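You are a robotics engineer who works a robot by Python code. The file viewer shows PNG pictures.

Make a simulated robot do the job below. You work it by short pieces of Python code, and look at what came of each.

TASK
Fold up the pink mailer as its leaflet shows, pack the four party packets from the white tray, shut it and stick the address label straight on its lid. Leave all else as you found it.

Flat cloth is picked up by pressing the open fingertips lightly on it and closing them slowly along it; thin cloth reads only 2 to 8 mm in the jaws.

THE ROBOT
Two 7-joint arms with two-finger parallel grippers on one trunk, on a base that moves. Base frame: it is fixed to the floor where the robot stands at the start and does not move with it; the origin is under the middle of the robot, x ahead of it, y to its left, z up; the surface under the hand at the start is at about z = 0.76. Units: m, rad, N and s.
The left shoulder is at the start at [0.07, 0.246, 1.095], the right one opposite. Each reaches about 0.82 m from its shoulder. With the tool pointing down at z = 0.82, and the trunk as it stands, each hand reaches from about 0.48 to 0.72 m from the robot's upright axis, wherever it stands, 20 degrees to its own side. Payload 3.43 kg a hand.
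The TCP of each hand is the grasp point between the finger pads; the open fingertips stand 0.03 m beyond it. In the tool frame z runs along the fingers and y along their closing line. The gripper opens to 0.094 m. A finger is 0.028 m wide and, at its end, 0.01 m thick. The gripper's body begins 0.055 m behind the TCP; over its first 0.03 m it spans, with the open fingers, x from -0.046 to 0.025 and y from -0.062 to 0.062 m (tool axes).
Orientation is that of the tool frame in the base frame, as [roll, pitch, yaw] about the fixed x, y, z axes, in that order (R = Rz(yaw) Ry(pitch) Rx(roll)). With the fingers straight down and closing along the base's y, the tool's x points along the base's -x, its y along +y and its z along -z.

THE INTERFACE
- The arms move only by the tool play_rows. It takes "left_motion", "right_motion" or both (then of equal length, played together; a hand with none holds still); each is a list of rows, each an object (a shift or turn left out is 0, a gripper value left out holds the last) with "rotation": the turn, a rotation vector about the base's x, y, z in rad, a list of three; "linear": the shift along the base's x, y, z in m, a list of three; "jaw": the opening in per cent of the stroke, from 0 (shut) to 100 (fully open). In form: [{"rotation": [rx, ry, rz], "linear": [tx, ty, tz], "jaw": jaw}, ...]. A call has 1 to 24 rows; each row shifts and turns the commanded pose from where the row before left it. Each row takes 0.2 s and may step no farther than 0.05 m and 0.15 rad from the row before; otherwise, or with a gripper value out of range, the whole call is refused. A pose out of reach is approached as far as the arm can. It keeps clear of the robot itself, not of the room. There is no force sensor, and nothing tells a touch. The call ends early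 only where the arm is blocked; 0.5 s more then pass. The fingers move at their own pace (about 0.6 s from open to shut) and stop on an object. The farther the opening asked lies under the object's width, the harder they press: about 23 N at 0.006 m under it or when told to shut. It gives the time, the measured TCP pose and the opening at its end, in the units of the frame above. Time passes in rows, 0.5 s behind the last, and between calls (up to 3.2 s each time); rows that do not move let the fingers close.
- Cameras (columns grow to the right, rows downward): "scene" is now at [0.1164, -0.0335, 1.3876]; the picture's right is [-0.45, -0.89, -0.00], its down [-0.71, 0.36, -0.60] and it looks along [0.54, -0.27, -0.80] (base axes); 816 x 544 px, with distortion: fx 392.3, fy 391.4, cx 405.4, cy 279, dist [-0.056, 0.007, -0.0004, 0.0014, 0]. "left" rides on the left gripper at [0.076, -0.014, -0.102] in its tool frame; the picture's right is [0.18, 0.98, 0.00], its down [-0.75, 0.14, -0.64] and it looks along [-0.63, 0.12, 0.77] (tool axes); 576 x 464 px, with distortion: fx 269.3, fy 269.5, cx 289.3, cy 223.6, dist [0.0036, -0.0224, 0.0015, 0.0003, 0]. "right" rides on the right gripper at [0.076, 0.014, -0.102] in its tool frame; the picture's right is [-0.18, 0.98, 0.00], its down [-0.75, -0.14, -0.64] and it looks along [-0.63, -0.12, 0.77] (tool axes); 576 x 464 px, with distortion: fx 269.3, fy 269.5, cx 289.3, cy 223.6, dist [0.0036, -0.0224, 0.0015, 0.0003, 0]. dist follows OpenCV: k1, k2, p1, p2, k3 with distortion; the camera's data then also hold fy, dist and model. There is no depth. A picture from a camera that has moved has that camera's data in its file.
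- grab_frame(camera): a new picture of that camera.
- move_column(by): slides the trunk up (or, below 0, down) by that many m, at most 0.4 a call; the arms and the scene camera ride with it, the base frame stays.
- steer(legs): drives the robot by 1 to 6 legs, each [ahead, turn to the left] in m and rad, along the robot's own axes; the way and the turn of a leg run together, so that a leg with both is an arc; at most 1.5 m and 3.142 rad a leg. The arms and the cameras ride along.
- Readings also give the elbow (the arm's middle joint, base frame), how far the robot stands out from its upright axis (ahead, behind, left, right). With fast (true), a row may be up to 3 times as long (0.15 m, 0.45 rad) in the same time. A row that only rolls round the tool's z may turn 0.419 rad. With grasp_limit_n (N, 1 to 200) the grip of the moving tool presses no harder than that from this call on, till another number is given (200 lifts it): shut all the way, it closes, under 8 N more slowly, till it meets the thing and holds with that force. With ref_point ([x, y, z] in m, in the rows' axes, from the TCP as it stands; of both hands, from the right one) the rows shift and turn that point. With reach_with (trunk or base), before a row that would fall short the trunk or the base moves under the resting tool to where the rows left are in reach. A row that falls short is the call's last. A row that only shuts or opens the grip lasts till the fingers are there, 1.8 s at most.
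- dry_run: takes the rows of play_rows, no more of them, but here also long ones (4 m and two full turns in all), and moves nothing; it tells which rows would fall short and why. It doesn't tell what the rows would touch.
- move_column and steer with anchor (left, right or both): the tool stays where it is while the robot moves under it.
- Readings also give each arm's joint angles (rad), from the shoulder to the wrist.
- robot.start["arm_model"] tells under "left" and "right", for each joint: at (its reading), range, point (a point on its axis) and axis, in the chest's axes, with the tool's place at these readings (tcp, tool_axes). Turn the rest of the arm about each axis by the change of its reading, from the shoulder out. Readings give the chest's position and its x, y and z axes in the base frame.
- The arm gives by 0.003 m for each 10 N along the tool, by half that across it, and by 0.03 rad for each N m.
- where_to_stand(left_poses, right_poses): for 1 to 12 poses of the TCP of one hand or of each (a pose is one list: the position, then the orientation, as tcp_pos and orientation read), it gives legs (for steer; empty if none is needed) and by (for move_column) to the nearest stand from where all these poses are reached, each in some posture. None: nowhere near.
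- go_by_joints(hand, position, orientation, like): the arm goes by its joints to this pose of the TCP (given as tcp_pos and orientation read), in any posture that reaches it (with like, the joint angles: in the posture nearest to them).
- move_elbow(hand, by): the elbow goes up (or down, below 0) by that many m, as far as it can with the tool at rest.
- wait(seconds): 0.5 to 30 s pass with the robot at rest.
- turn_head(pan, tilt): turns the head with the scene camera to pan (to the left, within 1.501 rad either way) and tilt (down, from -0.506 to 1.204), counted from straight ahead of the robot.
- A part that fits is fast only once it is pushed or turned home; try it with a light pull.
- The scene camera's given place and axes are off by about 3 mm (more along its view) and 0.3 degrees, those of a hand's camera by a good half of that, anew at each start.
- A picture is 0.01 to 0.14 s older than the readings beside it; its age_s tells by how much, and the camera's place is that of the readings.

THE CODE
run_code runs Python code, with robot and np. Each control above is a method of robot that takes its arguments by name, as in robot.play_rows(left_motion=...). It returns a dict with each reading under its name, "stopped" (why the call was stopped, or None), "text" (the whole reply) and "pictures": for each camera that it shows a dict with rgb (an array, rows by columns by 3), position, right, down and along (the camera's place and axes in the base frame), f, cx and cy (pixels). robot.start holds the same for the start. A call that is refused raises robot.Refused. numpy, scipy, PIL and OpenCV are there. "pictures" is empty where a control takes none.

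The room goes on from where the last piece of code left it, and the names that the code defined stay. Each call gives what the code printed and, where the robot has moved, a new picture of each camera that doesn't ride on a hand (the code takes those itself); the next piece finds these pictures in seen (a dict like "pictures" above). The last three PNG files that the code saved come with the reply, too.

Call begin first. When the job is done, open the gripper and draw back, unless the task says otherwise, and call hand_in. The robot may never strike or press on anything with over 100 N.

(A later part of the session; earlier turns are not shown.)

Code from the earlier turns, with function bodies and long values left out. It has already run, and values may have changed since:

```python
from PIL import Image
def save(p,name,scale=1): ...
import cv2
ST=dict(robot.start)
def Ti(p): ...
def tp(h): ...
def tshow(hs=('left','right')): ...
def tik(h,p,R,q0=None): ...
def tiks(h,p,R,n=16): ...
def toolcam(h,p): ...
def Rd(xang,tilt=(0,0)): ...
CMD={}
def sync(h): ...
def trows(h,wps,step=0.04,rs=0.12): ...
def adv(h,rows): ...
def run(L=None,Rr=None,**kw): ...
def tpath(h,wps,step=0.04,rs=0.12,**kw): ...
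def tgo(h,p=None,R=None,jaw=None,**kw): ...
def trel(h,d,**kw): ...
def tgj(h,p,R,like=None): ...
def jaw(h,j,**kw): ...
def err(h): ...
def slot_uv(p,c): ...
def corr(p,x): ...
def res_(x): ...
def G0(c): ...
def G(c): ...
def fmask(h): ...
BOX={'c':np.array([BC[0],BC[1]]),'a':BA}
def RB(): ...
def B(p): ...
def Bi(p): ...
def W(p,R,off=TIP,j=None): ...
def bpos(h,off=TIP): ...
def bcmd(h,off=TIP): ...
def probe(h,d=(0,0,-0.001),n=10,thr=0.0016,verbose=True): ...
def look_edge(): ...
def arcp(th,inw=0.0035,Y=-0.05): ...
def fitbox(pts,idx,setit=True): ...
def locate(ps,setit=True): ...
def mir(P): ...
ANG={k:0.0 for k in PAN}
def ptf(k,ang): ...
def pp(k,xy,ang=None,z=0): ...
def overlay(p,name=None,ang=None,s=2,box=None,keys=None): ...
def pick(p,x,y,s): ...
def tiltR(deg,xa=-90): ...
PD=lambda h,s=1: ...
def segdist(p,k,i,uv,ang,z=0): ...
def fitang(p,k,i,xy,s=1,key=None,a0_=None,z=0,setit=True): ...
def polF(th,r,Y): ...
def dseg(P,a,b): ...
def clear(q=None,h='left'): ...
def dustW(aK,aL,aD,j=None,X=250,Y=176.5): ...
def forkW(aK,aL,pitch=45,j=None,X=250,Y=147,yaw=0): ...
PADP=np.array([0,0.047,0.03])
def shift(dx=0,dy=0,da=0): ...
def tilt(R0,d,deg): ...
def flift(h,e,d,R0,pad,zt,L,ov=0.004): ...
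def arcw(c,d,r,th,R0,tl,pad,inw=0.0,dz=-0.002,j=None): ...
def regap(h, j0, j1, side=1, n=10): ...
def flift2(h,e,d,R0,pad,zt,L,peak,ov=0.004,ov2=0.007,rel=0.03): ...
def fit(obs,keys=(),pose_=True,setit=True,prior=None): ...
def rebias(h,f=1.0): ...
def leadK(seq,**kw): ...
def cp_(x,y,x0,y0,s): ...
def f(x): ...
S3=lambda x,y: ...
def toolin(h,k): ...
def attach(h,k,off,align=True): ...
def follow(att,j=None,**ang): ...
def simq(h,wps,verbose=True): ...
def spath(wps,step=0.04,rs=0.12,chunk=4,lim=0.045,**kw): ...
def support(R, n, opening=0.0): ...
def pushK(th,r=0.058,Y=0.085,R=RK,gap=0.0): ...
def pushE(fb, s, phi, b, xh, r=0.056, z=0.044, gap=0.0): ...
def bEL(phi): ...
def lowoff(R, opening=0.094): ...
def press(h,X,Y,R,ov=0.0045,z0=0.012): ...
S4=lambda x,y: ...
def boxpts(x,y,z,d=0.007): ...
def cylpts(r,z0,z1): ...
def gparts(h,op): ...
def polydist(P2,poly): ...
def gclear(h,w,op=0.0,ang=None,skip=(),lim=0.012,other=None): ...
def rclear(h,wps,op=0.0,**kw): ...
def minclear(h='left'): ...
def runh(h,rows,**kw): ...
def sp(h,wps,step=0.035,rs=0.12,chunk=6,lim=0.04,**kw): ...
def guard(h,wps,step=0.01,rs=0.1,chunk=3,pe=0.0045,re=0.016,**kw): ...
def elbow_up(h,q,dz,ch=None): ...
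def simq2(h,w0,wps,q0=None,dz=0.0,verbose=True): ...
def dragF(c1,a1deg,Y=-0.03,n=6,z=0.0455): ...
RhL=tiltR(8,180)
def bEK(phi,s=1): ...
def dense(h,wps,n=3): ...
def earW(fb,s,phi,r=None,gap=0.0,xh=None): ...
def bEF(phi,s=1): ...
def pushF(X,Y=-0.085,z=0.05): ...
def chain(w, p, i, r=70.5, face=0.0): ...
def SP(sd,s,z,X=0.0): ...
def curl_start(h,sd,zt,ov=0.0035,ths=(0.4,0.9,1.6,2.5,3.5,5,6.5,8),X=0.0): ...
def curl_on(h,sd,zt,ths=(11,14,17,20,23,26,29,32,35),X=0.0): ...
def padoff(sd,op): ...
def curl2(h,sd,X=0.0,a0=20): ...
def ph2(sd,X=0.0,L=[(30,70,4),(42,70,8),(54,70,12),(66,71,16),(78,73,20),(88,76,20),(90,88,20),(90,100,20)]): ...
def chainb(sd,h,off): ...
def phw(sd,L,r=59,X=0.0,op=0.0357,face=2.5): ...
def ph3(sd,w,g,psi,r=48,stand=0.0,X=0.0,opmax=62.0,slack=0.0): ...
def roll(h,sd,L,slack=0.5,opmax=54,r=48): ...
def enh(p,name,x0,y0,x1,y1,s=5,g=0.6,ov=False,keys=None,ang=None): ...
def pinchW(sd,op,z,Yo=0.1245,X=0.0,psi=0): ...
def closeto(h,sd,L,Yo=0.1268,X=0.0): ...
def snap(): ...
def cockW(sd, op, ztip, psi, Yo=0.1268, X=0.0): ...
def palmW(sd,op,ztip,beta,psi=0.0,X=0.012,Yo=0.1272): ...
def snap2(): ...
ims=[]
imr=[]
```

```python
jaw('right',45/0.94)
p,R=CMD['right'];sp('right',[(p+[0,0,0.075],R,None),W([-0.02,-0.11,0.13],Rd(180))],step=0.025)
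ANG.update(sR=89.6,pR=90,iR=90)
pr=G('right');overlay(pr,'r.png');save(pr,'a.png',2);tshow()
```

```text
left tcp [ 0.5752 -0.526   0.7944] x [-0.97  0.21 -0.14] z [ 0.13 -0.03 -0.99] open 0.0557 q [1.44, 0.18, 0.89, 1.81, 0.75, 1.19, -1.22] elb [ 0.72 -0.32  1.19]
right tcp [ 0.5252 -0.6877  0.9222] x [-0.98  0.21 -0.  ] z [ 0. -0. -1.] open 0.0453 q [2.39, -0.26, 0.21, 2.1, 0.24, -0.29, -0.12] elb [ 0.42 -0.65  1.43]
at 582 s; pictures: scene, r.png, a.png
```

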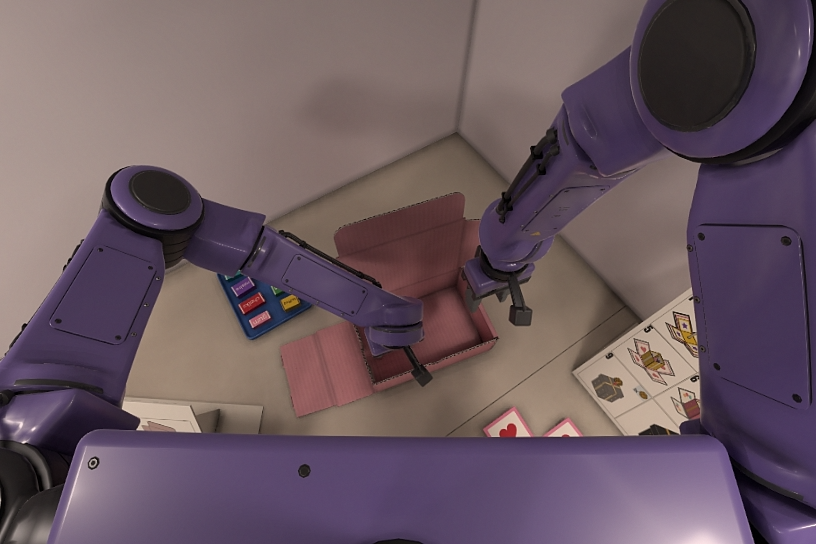

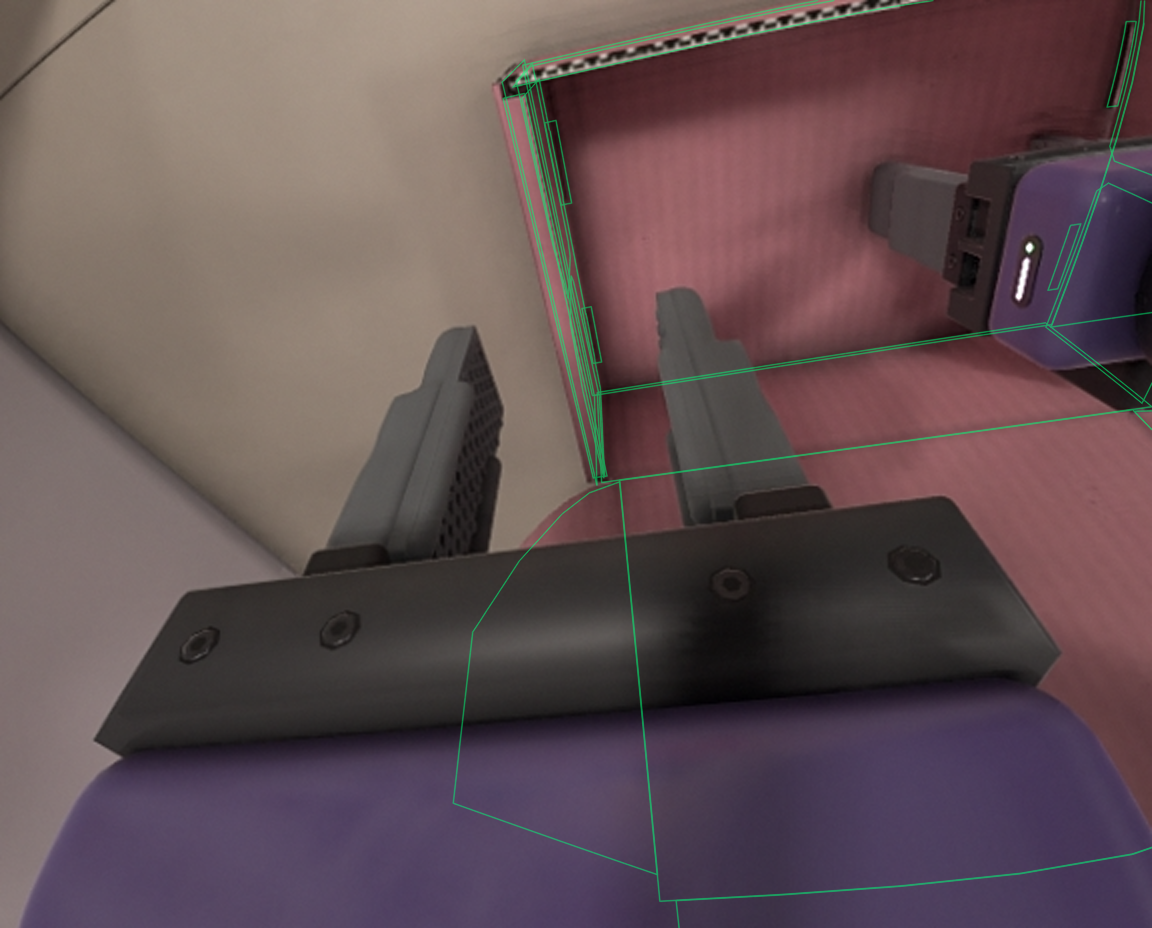

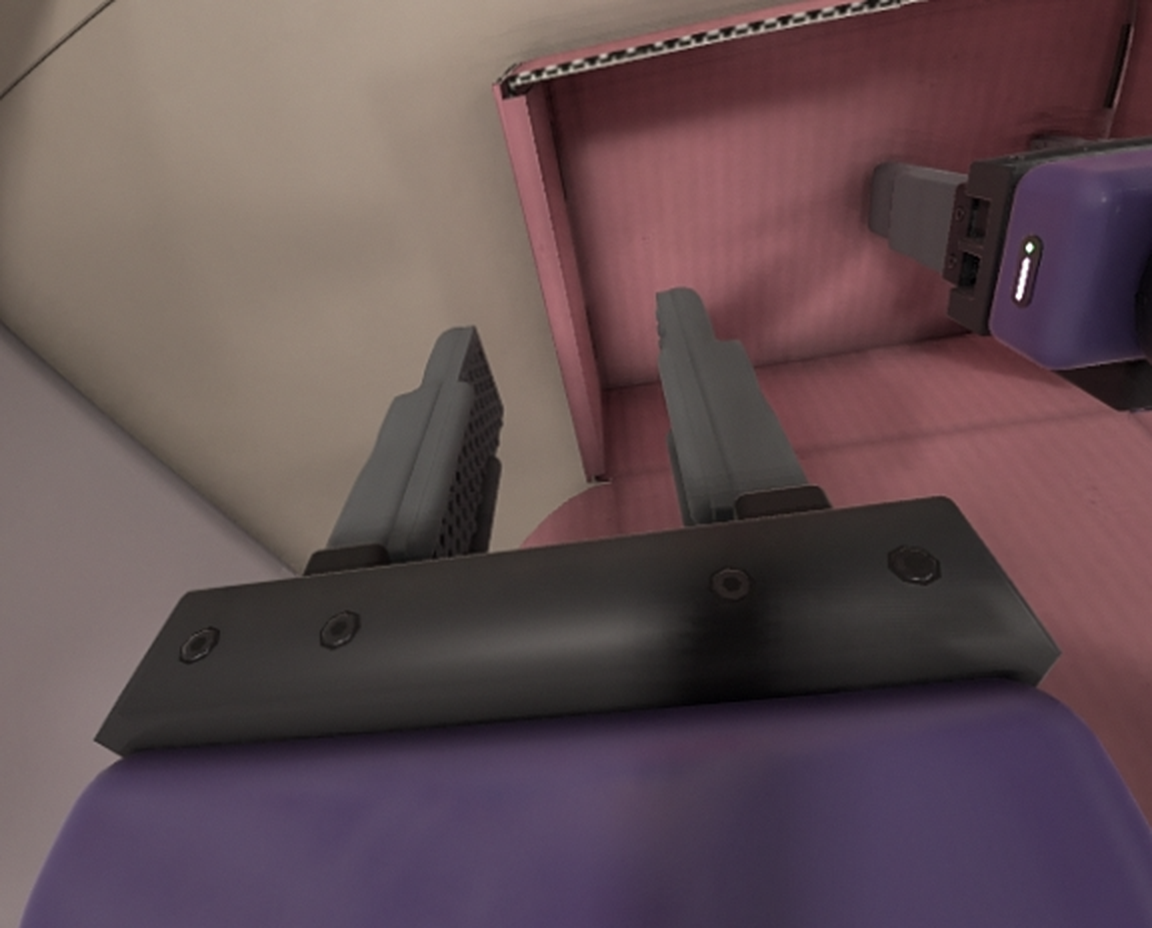

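```python
def side_wps(sd):
    d=np.array([0,-sd,0.]);R0=Rd(180);pad=padoff(sd,0.094)
    wps=[W([-0.01,sd*0.2,0.13],R0),W(SP(sd,0.160,0.02),tilt(R0,d,1.7),pad),W(SP(sd,0.158,-0.003),tilt(R0,d,1.7),pad),W(SP(sd,0.112,0.065),tilt(R0,d,1.7),pad)]
    wps+=ph2(sd)[::2]+[ph3(sd,43,54,15,stand=14,opmax=54)[0]]+[ph3(sd,w,g,psi,opmax=54)[0] for w,g,psi in [(60,68,23),(74,86,28),(87,105,23),(89,149,6),(90,180,0)]]+[palmW(sd,0.013,0.012,32,-2)]
    return wps
c0,a00=BOX['c'].copy(),BOX['a']
for c,a in [((0.57,-0.72),-12),((0.58,-0.74),-18)]:
    BOX['c']=np.array(c);BOX['a']=np.radians(a);print(c,a)
    simq('left',side_wps(1))
    simq('right',[W([-0.01,-0.12,0.05],Rd(180)),W([-0.013,-0.058,0.1],RhL),W([-0.013,-0.058,-0.004],RhL)])
    print([B(pp(k,xy)).round(3) for k,xy in [('dR',(278,-175.5)),('iL',(74,273.5)),('iL',(-74,273.5)),('base',(-79,-123))]])
BOX['c'],BOX['a']=c0,a00
```

```text
(0.57, -0.72) -12
[ 0.602 -0.522  0.923] [ 1.7   0.4   1.05  2.01  1.12  1.29 -1.53] e 0.0 clr 0.165 wrist [0.6, -0.52, 1.11] elb [0.75, -0.26, 1.27]
[ 0.619 -0.488  0.814] [ 1.49  0.44  0.9   1.9   0.92  1.08 -1.45] e 0.0 clr 0.138 wrist [0.62, -0.48, 1.0] elb [0.75, -0.25, 1.21]
[ 0.619 -0.49   0.791] [ 1.44  0.41  0.9   1.84  0.9   1.04 -1.44] e 0.0 clr 0.129 wrist [0.62, -0.48, 0.98] elb [0.75, -0.26, 1.19]
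[ 0.609 -0.535  0.859] [ 1.56  0.34  1.    1.86  1.04  1.17 -1.5 ] e 0.0 clr 0.148 wrist [0.61, -0.53, 1.05] elb [0.74, -0.28, 1.23]
[ 0.604 -0.558  0.888] [ 1.59  0.33  1.05  1.87  1.08  1.19 -1.52] e 0.0 clr 0.154 wrist [0.61, -0.55, 1.08] elb [0.74, -0.28, 1.24]
[ 0.596 -0.596  0.905] [ 1.57  0.32  1.12  1.85  1.05  1.11 -1.47] e 0.0 clr 0.151 wrist [0.6, -0.56, 1.09] elb [0.74, -0.29, 1.23]
[ 0.587 -0.639  0.9  ] [ 1.49  0.28  1.17  1.76  0.99  0.99 -1.42] e 0.0 clr 0.142 wrist [0.6, -0.57, 1.08] elb [0.73, -0.3, 1.21]
[ 0.582 -0.662  0.877] [ 1.43  0.18  1.17  1.63  1.    0.96 -1.44] e 0.0 clr 0.133 wrist [0.6, -0.6, 1.06] elb [0.72, -0.32, 1.2]
[ 0.618 -0.496  0.889] [ 1.59  0.67  0.98  2.15  0.87  0.99 -1.42] e 0.0 clr 0.139 wrist [0.63, -0.45, 1.07] elb [0.76, -0.19, 1.24]
[ 0.606 -0.551  0.887] [ 1.5   0.58  1.07  2.04  0.82  0.88 -1.33] e 0.0 clr 0.14 wrist [0.62, -0.48, 1.06] elb [0.76, -0.21, 1.21]
[ 0.599 -0.586  0.868] [ 1.4   0.51  1.11  1.93  0.75  0.79 -1.27] e 0.0 clr 0.126 wrist [0.62, -0.5, 1.04] elb [0.75, -0.23, 1.19]
[ 0.594 -0.609  0.848] [ 1.39  0.36  1.1   1.78  0.84  0.85 -1.33] e 0.0 clr 0.125 wrist [0.61, -0.54, 1.02] elb [0.74, -0.27, 1.18]
[ 0.593 -0.611  0.825] [ 1.43  0.13  1.04  1.57  1.07  1.09 -1.53] e 0.0 clr 0.131 wrist [0.6, -0.59, 1.01] elb [0.71, -0.33, 1.19]
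[ 0.595 -0.603  0.817] [ 1.43  0.08  1.01  1.5   1.13  1.17 -1.59] e 0.0 clr 0.132 wrist [0.59, -0.6, 1.01] elb [0.71, -0.34, 1.19]
[ 0.592 -0.6    0.8  ] [ 1.49 -0.25  0.75  1.54  0.65  1.41 -1.07] e 0.0 clr 0.148 wrist [0.49, -0.58, 0.96] elb [0.65, -0.41, 1.2]
[ 0.535 -0.835  0.843] [ 2.    0.02 -0.02  1.67  0.12 -0.38 -0.33] e 0.0 clr 0.118 wrist [0.54, -0.84, 1.03] elb [0.43, -0.76, 1.34]
[ 0.541 -0.773  0.892] [ 2.22 -0.04  0.07  1.97  0.11 -0.13 -0.34] e 0.0 clr 0.159 wrist [0.52, -0.77, 1.08] elb [0.41, -0.72, 1.4]
[ 0.541 -0.773  0.788] [ 1.87 -0.04  0.06  1.74  0.07  0.   -0.39] e 0.0 clr 0.127 wrist [0.52, -0.77, 0.98] elb [0.44, -0.74, 1.3]
[array([ 0.626, -0.911,  0.959]), array([ 0.699, -0.468,  0.763]), array([ 0.554, -0.437,  0.763]), array([ 0.467, -0.824,  0.763])]
(0.58, -0.74) -18
[ 0.632 -0.547  0.923] [ 1.71  0.37  1.05  1.88  1.2   1.27 -1.75] e 0.0 clr 0.166 wrist [0.63, -0.55, 1.11] elb [0.75, -0.27, 1.27]
[ 0.653 -0.515  0.814] [ 1.5   0.4   0.93  1.76  1.05  1.06 -1.7 ] e 0.0 clr 0.139 wrist [0.66, -0.51, 1.0] elb [0.75, -0.26, 1.21]
[ 0.653 -0.517  0.791] [ 1.44  0.37  0.92  1.69  1.04  1.02 -1.7 ] e 0.0 clr 0.13 wrist [0.65, -0.51, 0.98] elb [0.74, -0.27, 1.19]
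[ 0.638 -0.56   0.859] [ 1.56  0.3   1.01  1.72  1.14  1.16 -1.74] e 0.0 clr 0.149 wrist [0.64, -0.55, 1.05] elb [0.74, -0.29, 1.23]
[ 0.631 -0.583  0.888] [ 1.59  0.29  1.06  1.73  1.18  1.18 -1.74] e 0.0 clr 0.154 wrist [0.64, -0.57, 1.08] elb [0.74, -0.29, 1.24]
[ 0.619 -0.62   0.905] [ 1.56  0.28  1.14  1.71  1.17  1.09 -1.71] e 0.0 clr 0.151 wrist [0.63, -0.58, 1.09] elb [0.74, -0.3, 1.23]
[ 0.606 -0.661  0.9  ] [ 1.48  0.24  1.19  1.63  1.14  0.97 -1.67] e 0.0 clr 0.141 wrist [0.63, -0.6, 1.08] elb [0.73, -0.31, 1.21]
[ 0.598 -0.684  0.877] [ 1.42  0.14  1.19  1.49  1.14  0.95 -1.69] e 0.0 clr 0.132 wrist [0.62, -0.62, 1.06] elb [0.71, -0.33, 1.19]
[ 0.651 -0.522  0.889] [ 1.58  0.63  1.03  1.99  1.05  0.96 -1.7 ] e 0.0 clr 0.151 wrist [0.67, -0.47, 1.07] elb [0.76, -0.2, 1.23]
[ 0.633 -0.576  0.887] [ 1.49  0.54  1.11  1.89  1.04  0.85 -1.63] e 0.0 clr 0.14 wrist [0.66, -0.51, 1.06] elb [0.76, -0.22, 1.21]
[ 0.622 -0.61   0.868] [ 1.4   0.47  1.15  1.79  1.    0.74 -1.59] e 0.0 clr 0.126 wrist [0.65, -0.52, 1.04] elb [0.75, -0.24, 1.19]
[ 0.615 -0.632  0.848] [ 1.38  0.32  1.13  1.65  1.05  0.81 -1.62] e 0.0 clr 0.124 wrist [0.64, -0.56, 1.02] elb [0.74, -0.28, 1.18]
[ 0.614 -0.634  0.825] [ 1.42  0.09  1.06  1.43  1.17  1.09 -1.76] e 0.0 clr 0.13 wrist [0.62, -0.62, 1.01] elb [0.71, -0.34, 1.19]
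[ 0.617 -0.626  0.817] [ 1.42  0.03  1.02  1.36  1.2   1.18 -1.81] e 0.0 clr 0.132 wrist [0.62, -0.63, 1.01] elb [0.7, -0.36, 1.19]
[ 0.614 -0.623  0.8  ] [ 1.49 -0.23  0.74  1.47  0.65  1.31 -1.18] e 0.0 clr 0.147 wrist [0.52, -0.6, 0.96] elb [0.65, -0.41, 1.2]
[ 0.533 -0.851  0.843] [ 1.99  0.04 -0.04  1.64  0.16 -0.41 -0.28] e 0.0 clr 0.115 wrist [0.53, -0.85, 1.03] elb [0.42, -0.76, 1.34]
[ 0.546 -0.79   0.892] [ 2.2  -0.04  0.04  1.93  0.16 -0.16 -0.29] e 0.0 clr 0.157 wrist [0.52, -0.78, 1.08] elb [0.41, -0.73, 1.39]
[ 0.546 -0.79   0.788] [ 1.86 -0.03  0.04  1.7   0.12 -0.03 -0.33] e 0.0 clr 0.129 wrist [0.52, -0.78, 0.98] elb [0.44, -0.75, 1.3]
[array([ 0.616, -0.936,  0.959]), array([ 0.735, -0.503,  0.763]), array([ 0.594, -0.457,  0.763]), array([ 0.467, -0.833,  0.763])]
at 582 s; pictures: none, as the robot has not moved
```

```python
off=lowoff(RhL)
tpath('left',[W([-0.013,0.058,0.02],RhL,off)],step=0.01)
sp('left',[W([-0.013,0.05,0.11],RhL,off),W([-0.02,0.12,0.14],Rd(180))],step=0.03)
sp('right',[W([0,-0.1205,0.10],Rd(180)),W([0,-0.1205,0.03],Rd(180))],step=0.02)
jaw('right',0,grasp_limit_n=12);print(ST['right_opening'],err('right'))
def dragW(h,c1,a1deg,P,R,n=6,step=0.015):
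    c0,a_0=BOX['c'].copy(),BOX['a'];c1=np.array(c1);a_1=np.radians(a1deg);wps=[]
    for t in np.linspace(0,1,n+1)[1:]:
        BOX['c']=c0+(c1-c0)*t;BOX['a']=a_0+(a_1-a_0)*t;wps.append(W(P,R))
    tpath(h,wps,step=step)
dragW('right',(0.57,-0.712),-12,[0,-0.1205,0.0308],Rd(180),n=10)
print(err('right'));jaw('right',45,grasp_limit_n=200)
sp('right',[W([0,-0.1205,0.11],Rd(180)),W([-0.013,-0.05,0.11],RhL,j=60)],step=0.025)
ps={c:G(c) for c in ['scene','left','right']}
overlay(ps['left'],'l.png'); overlay(ps['right'],'r.png');None
```

```text
0.0134 (array([ 0.0014, -0.0002, -0.0002]), array([-0.001, -0.001, -0.003]))
(array([ 0.0005, -0.0018,  0.0012]), array([ 0.002,  0.001, -0.002]))
at 595 s; pictures: scene, l.png, r.png
```

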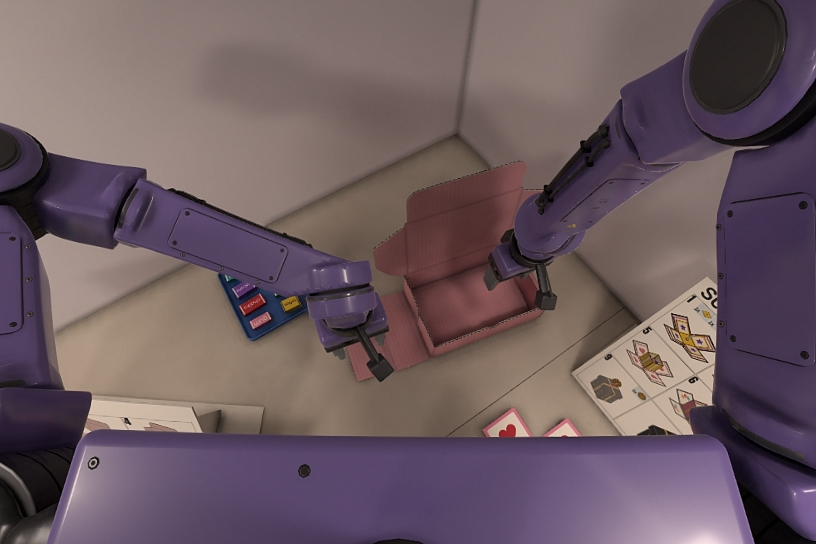

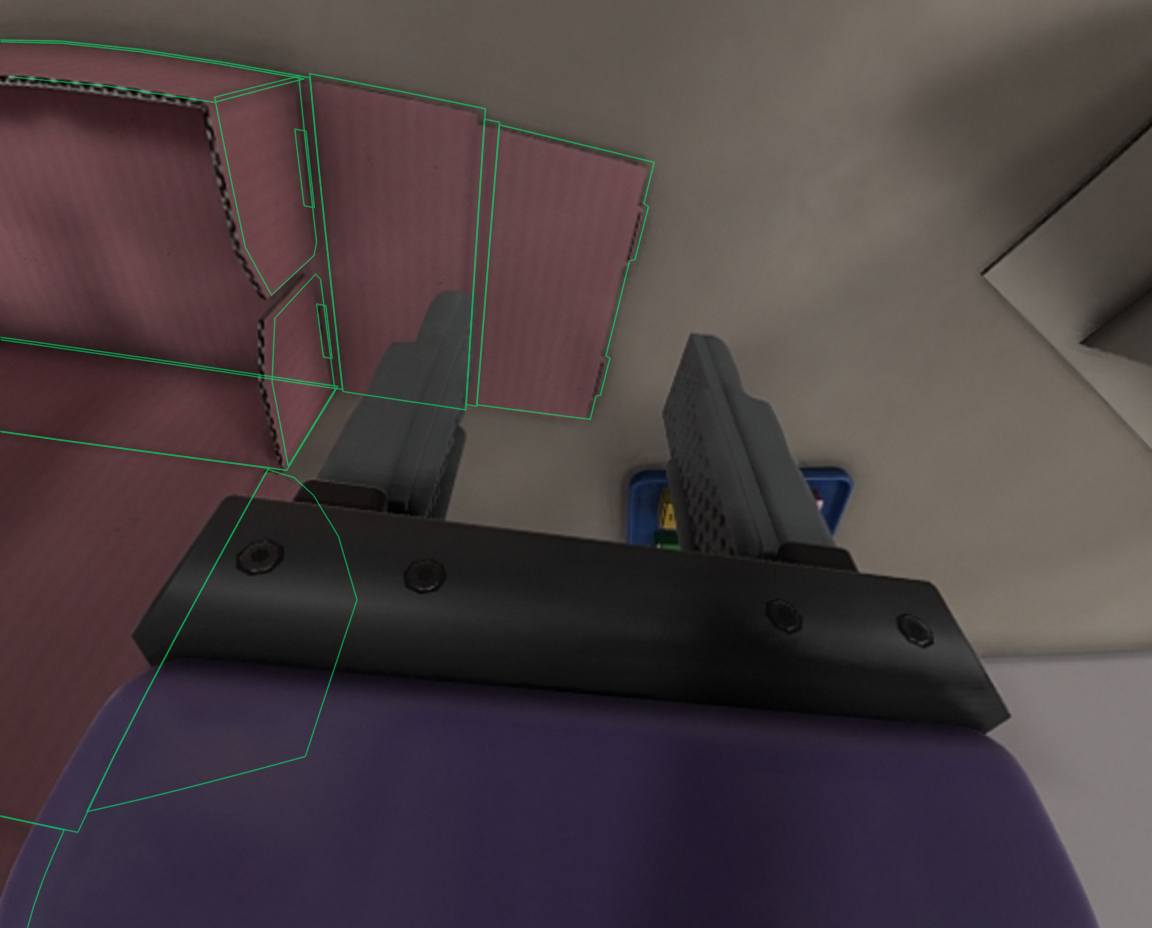

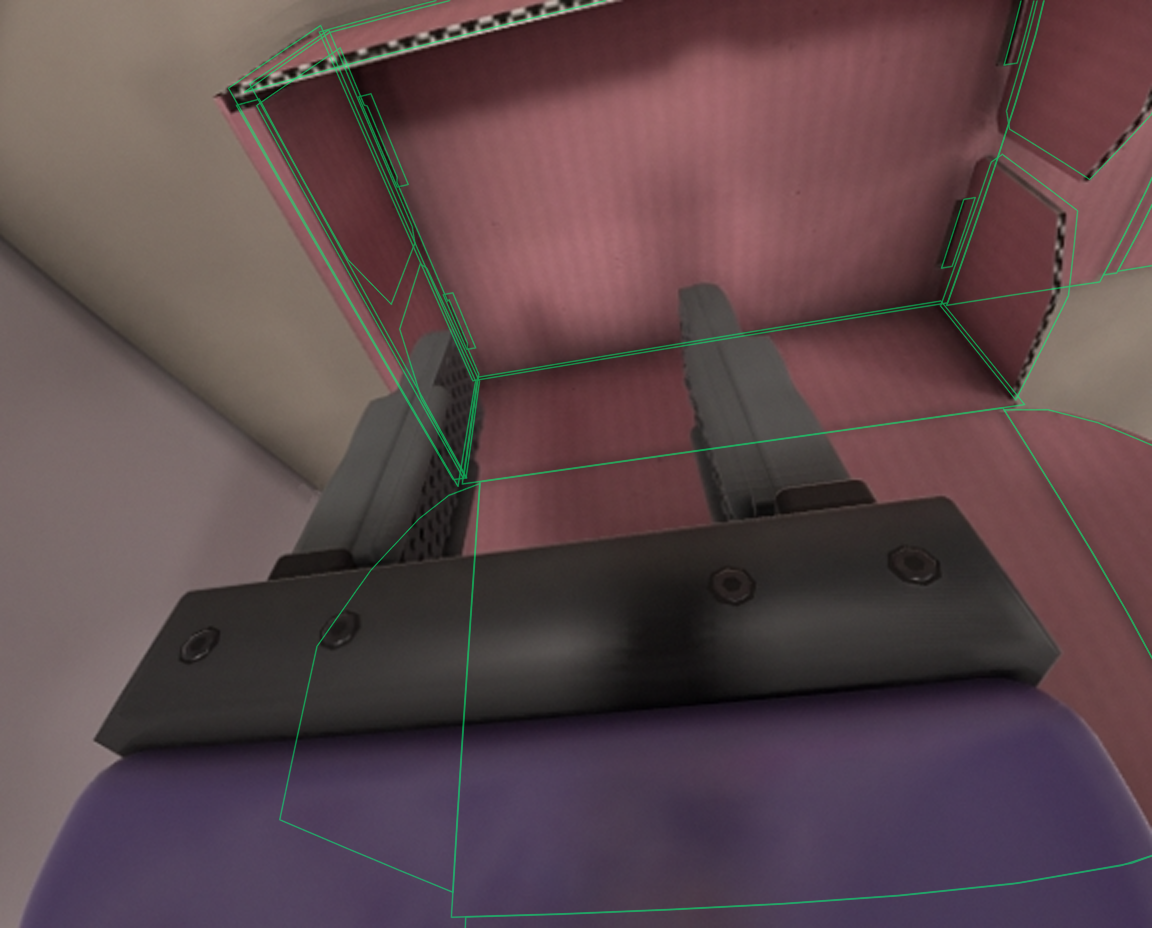

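```python
press('right',-0.013,-0.056,RhL,ov=0.0065)
sd=1;d=np.array([0,-1.,0]);R17=tilt(Rd(180),d,1.7)
sp('left',[W([-0.005,0.225,0.12],Rd(180),j=100),W(SP(1,0.160,0.035),R17,PADP)],step=0.03)
pl=G('left');overlay(pl,'l.png');print(err('left'),err('right'))
```

```text
right press [-0.001   0.0007  0.0064] [-0.0141 -0.0556 -0.0001]
(array([-0.0014,  0.    , -0.0021]), array([-0.002,  0.   , -0.001])) (array([-0.001 ,  0.0007,  0.0064]), array([-0.   ,  0.003, -0.004]))
at 600 s; pictures: scene, l.png
```

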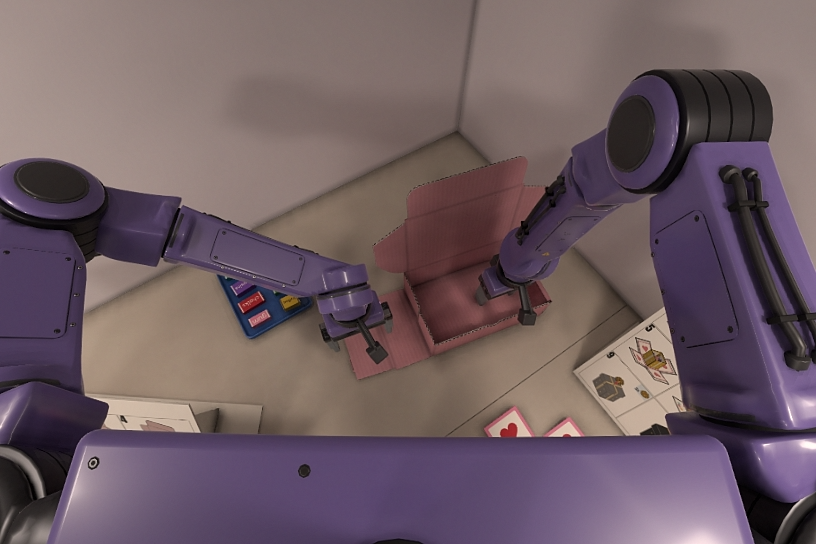

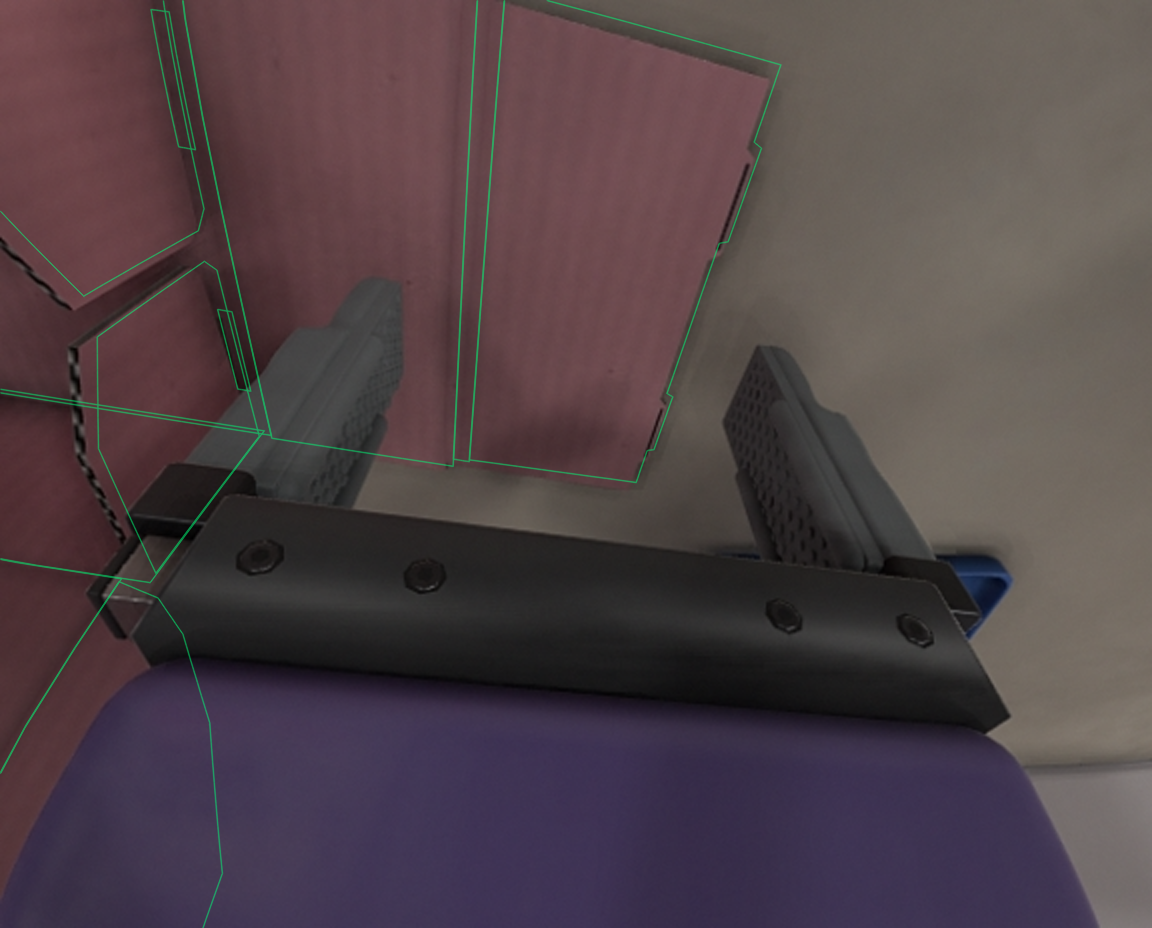

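```python
fit([(pl,'iL',(-74,273.5),(769,78),2),(pl,'iL',(74,273.5),(634,486),2),(pl,'iL',(-55,276),(753,161),2),(pl,'iL',(29,276),(666,403),2),(pl,'iL',(-75.8,210),(530,12),2)][:4])
overlay(pl,'l0.png')
flift2('left',SP(1,0.1505,0),d,Rd(180),PADP,-0.0028,0.0738,62,ov=0.0035,ov2=0.0055)
pl=G('left');overlay(pl,'l.png',ang={**ANG,'sL':0,'pL':5,'iL':55});print(err('left'),err('right'))
```

```text
box [ 0.575 -0.714] -11.59 d [ 5.  -2.   0.4] {} res [ 0.2  0.1 -0.5  0.6 -0.4 -0.5  0.7  0.1]
lifted [ 0.0006 -0.0445  0.0593] [ 0.002 -0.     0.   ]
(array([ 0.0003, -0.0015, -0.0007]), array([ 0.002, -0.   ,  0.   ])) (array([-0.0015,  0.0002,  0.0067]), array([-0.002,  0.001, -0.004]))
at 607 s; pictures: scene, l0.png, l.png
```

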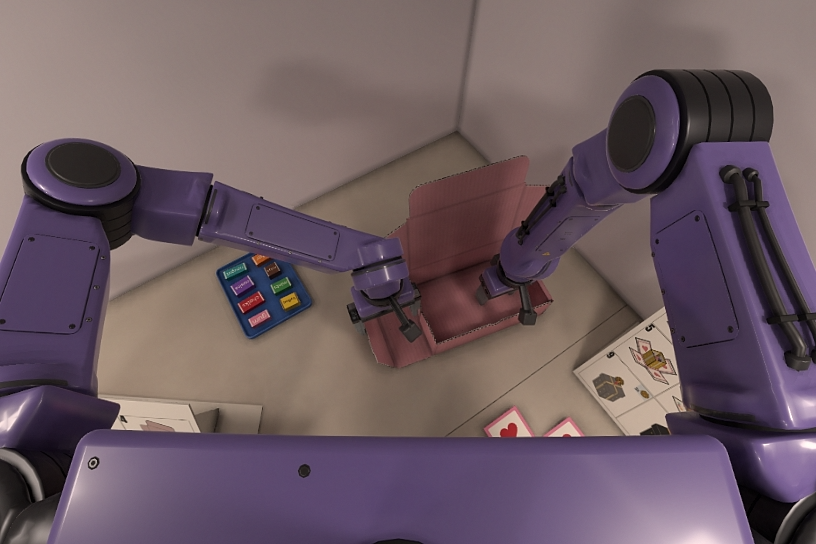

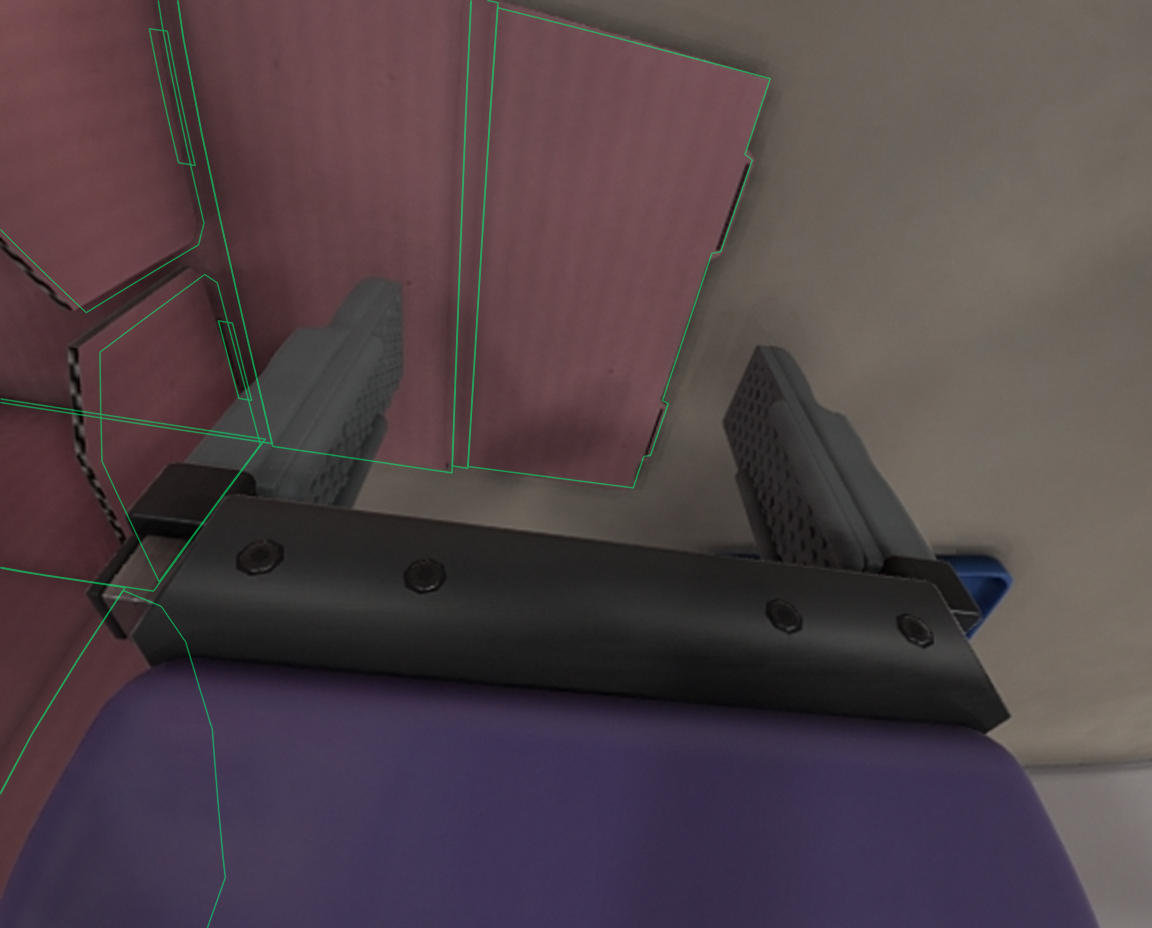

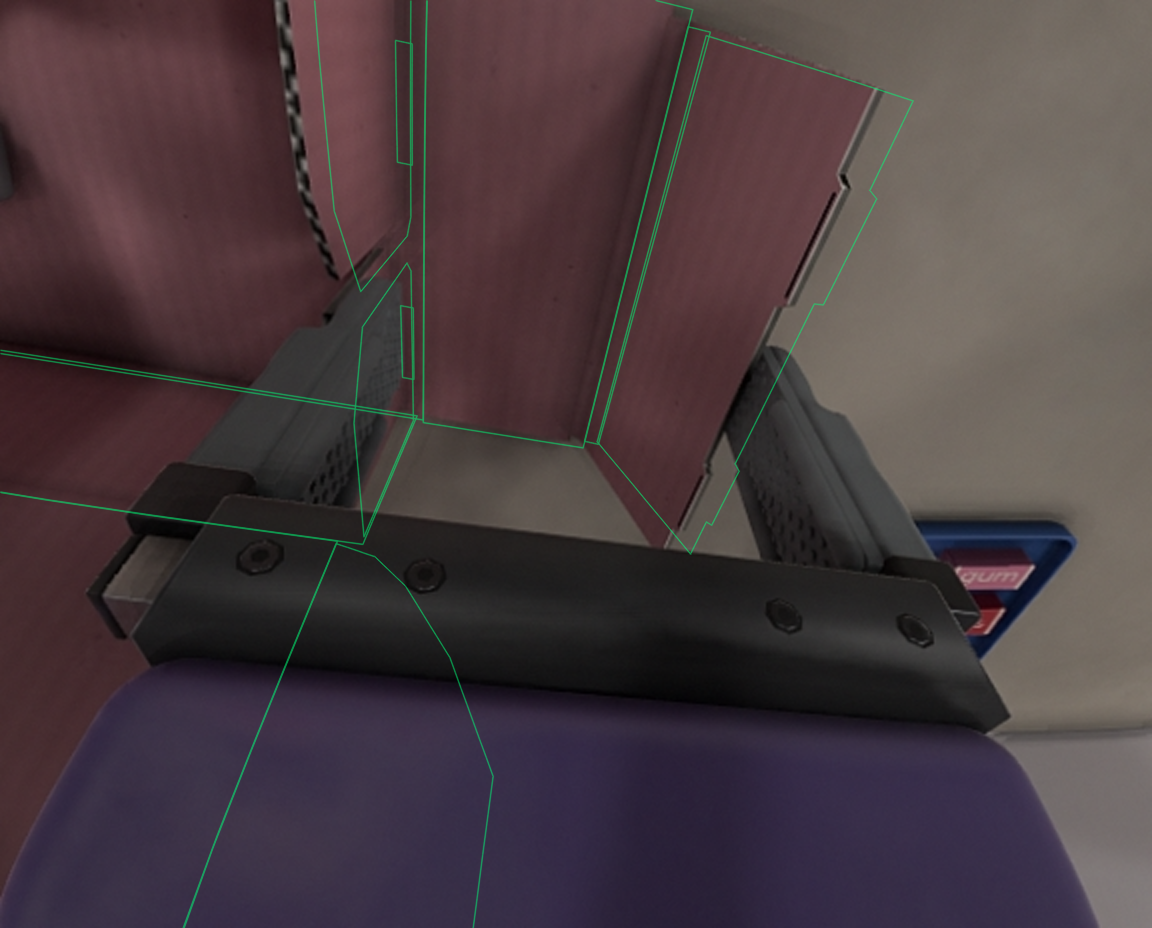

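```python
wps=[]
for a,o in [(60,0.004),(52,0.003),(44,0.002),(36,0.0),(28,-0.002),(20,-0.005),(10,-0.010)]:
    s,z=chain(0,a/2,a/2,70.5-o*1000);wps.append(W(SP(1,s,z-0.003),R17,PADP))
tpath('left',wps,step=0.008)
pl=G('left');overlay(pl,'l.png',ang={**ANG,'sL':0,'pL':10,'iL':10});print(err('left'),bpos('left',PADP))
pr=G('right');overlay(pr,'r.png');None
```

```text
(array([ 0.0003, -0.0008, -0.0008]), array([-0.003, -0.001, -0.001])) [0.0006 0.2815 0.0096]
at 610 s; pictures: scene, l.png, r.png
```

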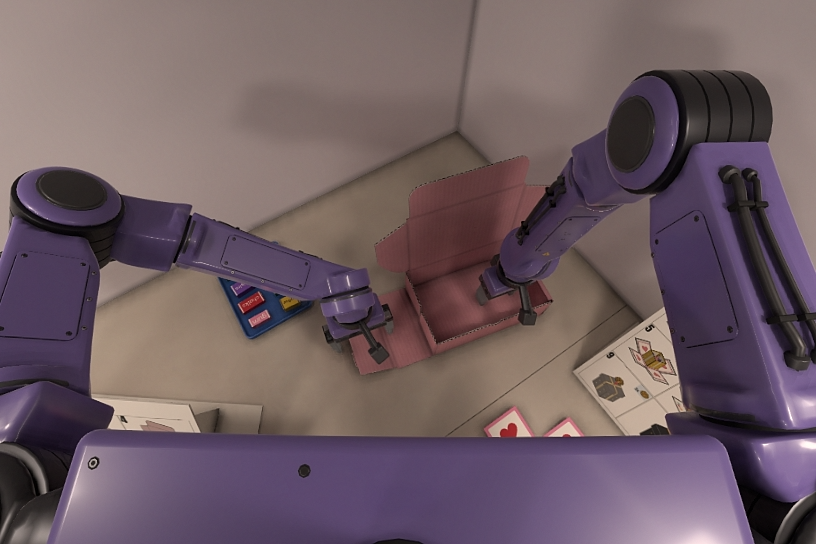

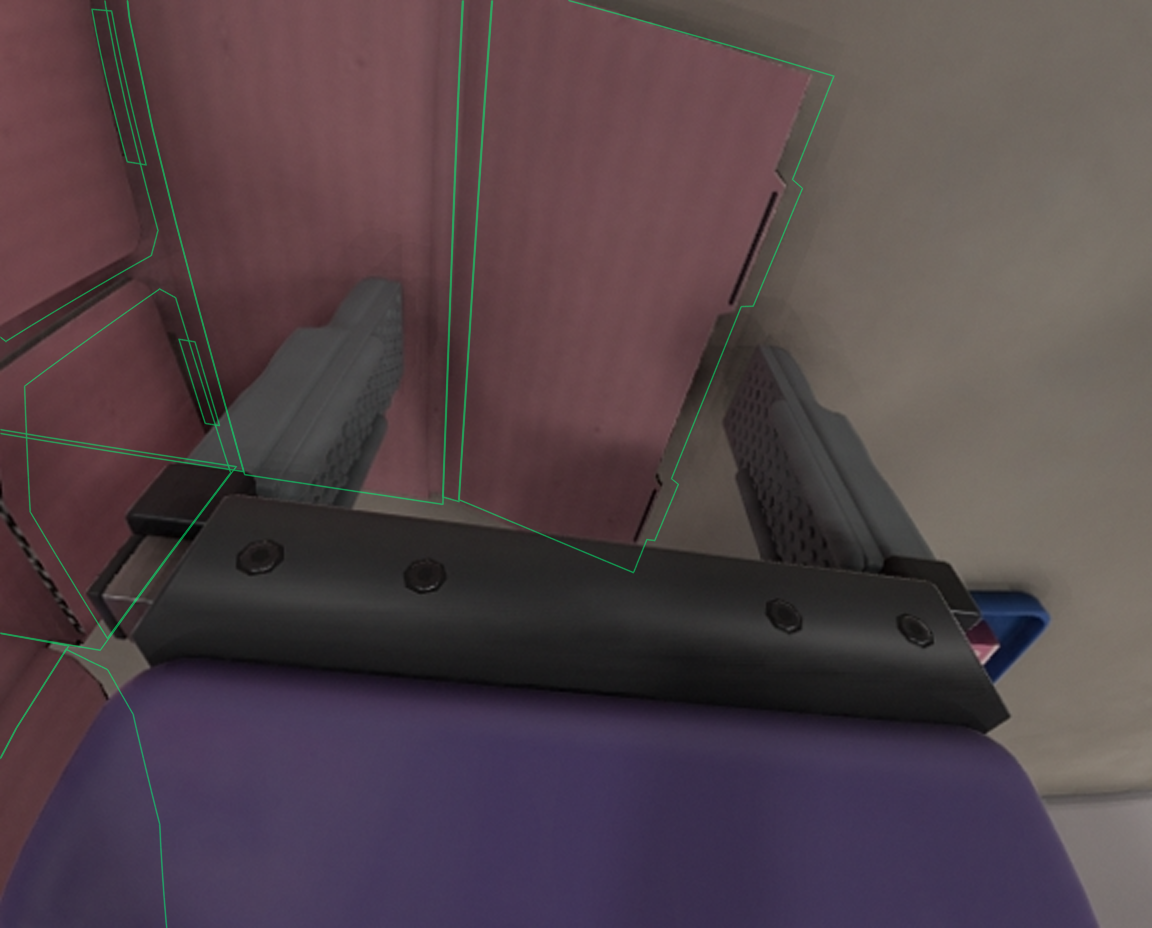

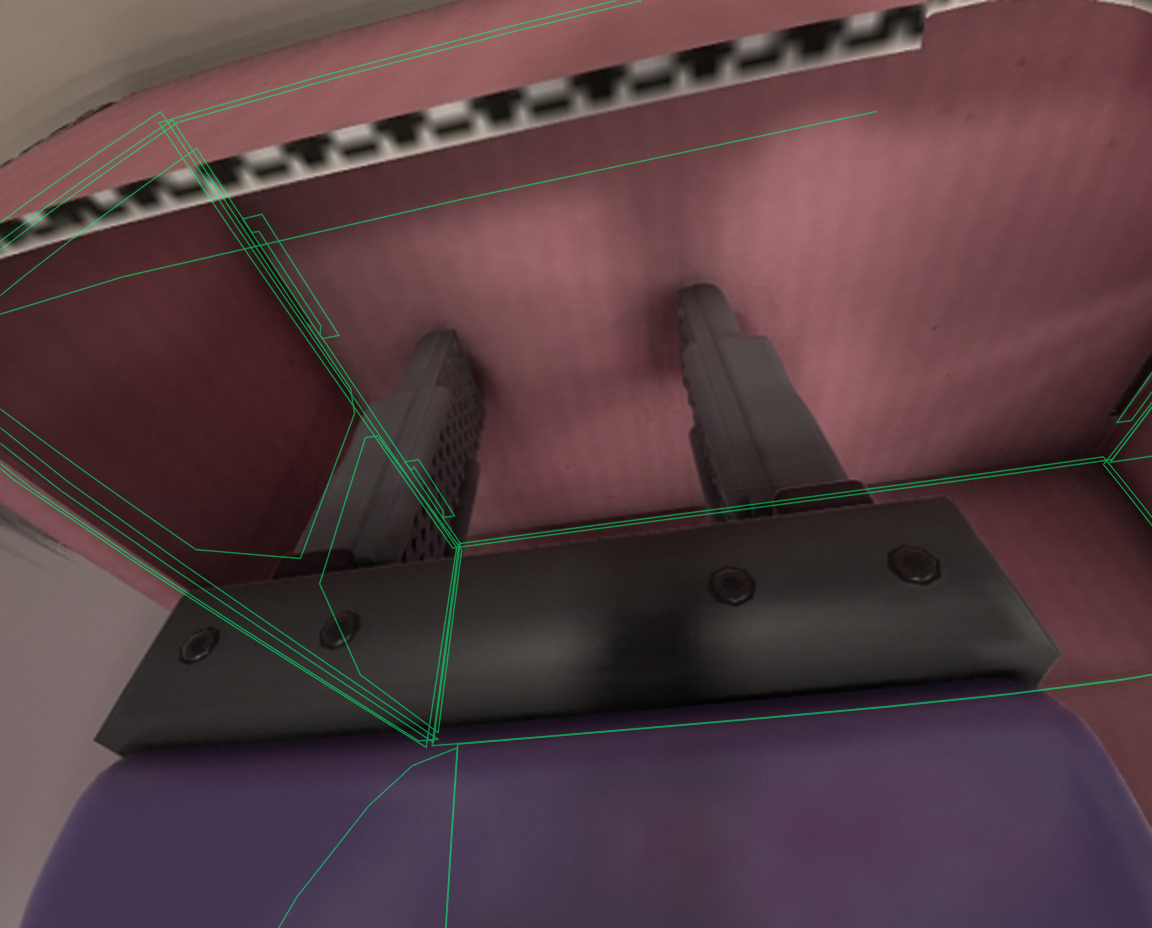

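```python
ANG.update(sL=0,pL=10,iL=10)
fit([(pl,'iL',(-74,273.5),(810,76),2),(pl,'iL',(-55,276),(781,188),2),(pl,'iL',(-29,276),(733,309),2),(pl,'iL',(29,276),(660,486),2),(pl,'sL',(81,196.5),(428,503),2)],keys=('iL',))
trel('right',[0,0,-0.0015])
curl2('left',1,a0=20)
pl=G('left');overlay(pl,'l.png',ang={**ANG,'sL':20,'pL':35,'iL':35})
wr=tp('right')
for w in ph2(1): print(Bi(w[0]).round(3),gclear('left',w,0.0357,skip=('sL','pL','iL','table'),other=(wr,0.056)))
```

```text
box [ 0.5727 -0.7182] -12.08 d [-2.3 -4.2 -0.5] {'iL': np.float64(11.1)} res [ 0.1  0.  -0.2  0.3 -0.1 -0.3  0.   0.   0.2 -0.3]
[-0.0006  0.2437  0.052 ] (array([-0.0009, -0.0001, -0.0009]), array([-0.003, -0.001, -0.004]))
[-0.0006  0.2428  0.0536] (array([-0.0012, -0.0011,  0.0005]), array([-0.004, -0.007, -0.001]))
[-0.0014  0.1946  0.0836] (array([-0.0018, -0.0009,  0.0006]), array([-0.001, -0.007, -0.001]))
[0.    0.165 0.125] {}
[-0.     0.147  0.136] {}
[-0.     0.126  0.143] {}
[-0.     0.105  0.143] {}
[0.    0.083 0.138] {}
[0.    0.065 0.128] {'other': 17}
[0.    0.059 0.114] {'other': 11}
[-0.     0.059  0.103] {'other': 11}
at 619 s; pictures: scene, l.png
```

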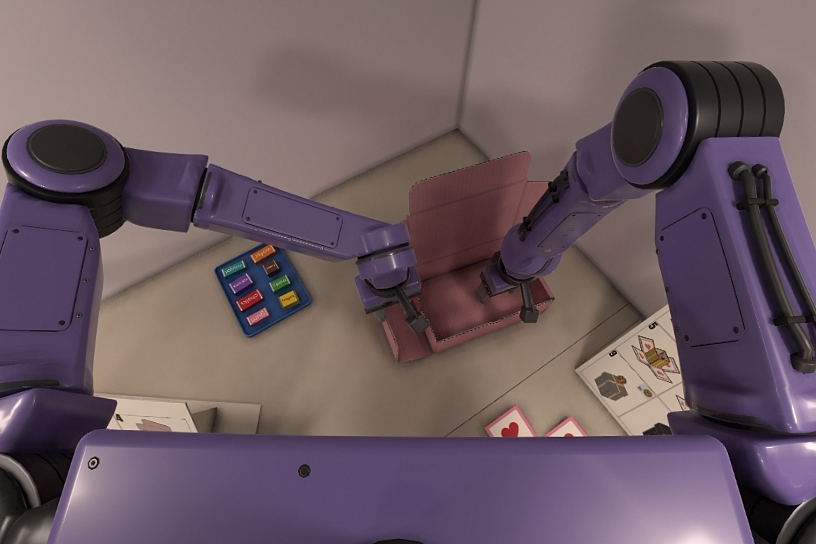

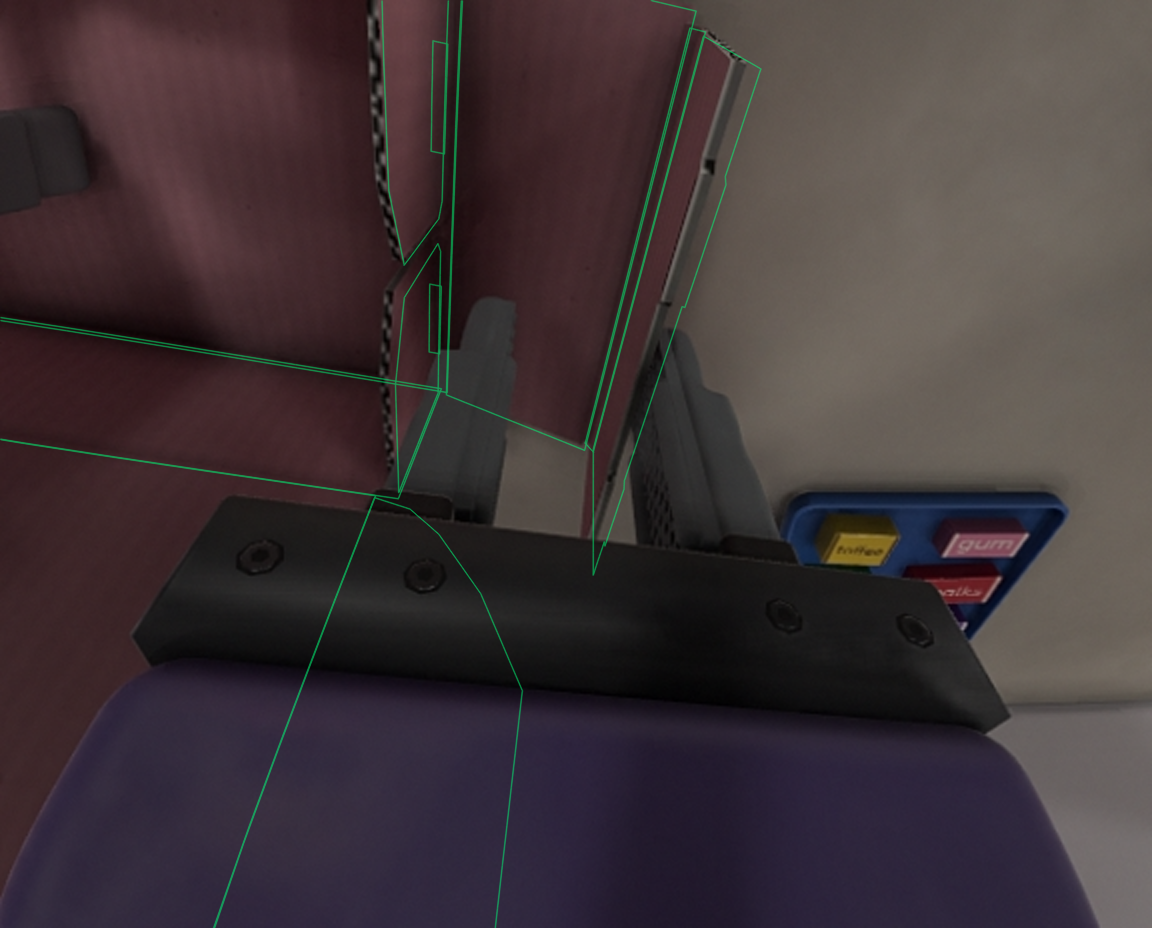

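```python
ok=guard('left',phw(1,[(30,70,4),(42,71,8),(53,73,12),(63,77,16),(71,82,20),(77,88,20),(80,96,20),(80,104,20)],r=55),step=0.012,chunk=3,pe=0.005,re=0.02);print(ok,err('left'))
pl=G('left');overlay(pl,'l1.png',ang={**ANG,'sL':80,'pL':54,'iL':54})
if ok:
    ok=guard('left',phw(1,[(76,90,20),(68,78,16),(58,66,12),(50,56,8),(43,49,4),(41,46,2)],r=55),step=0.012,chunk=4,pe=0.005,re=0.02);print(ok,err('left'))
    p,R=CMD['left'];tpath('left',[(p+RB().apply([0,-0.004,0.055]),R,None)],step=0.015)
    pl=G('left');overlay(pl,'l.png',ang={**ANG,'sL':44,'pL':27,'iL':27})
```

```text
True (array([-0.0011, -0.0006,  0.0001]), array([-0.003, -0.001, -0.002]))
True (array([-0.0002, -0.0028, -0.0015]), array([-0.007, -0.005, -0.004]))
at 630 s; pictures: scene, l1.png, l.png
```

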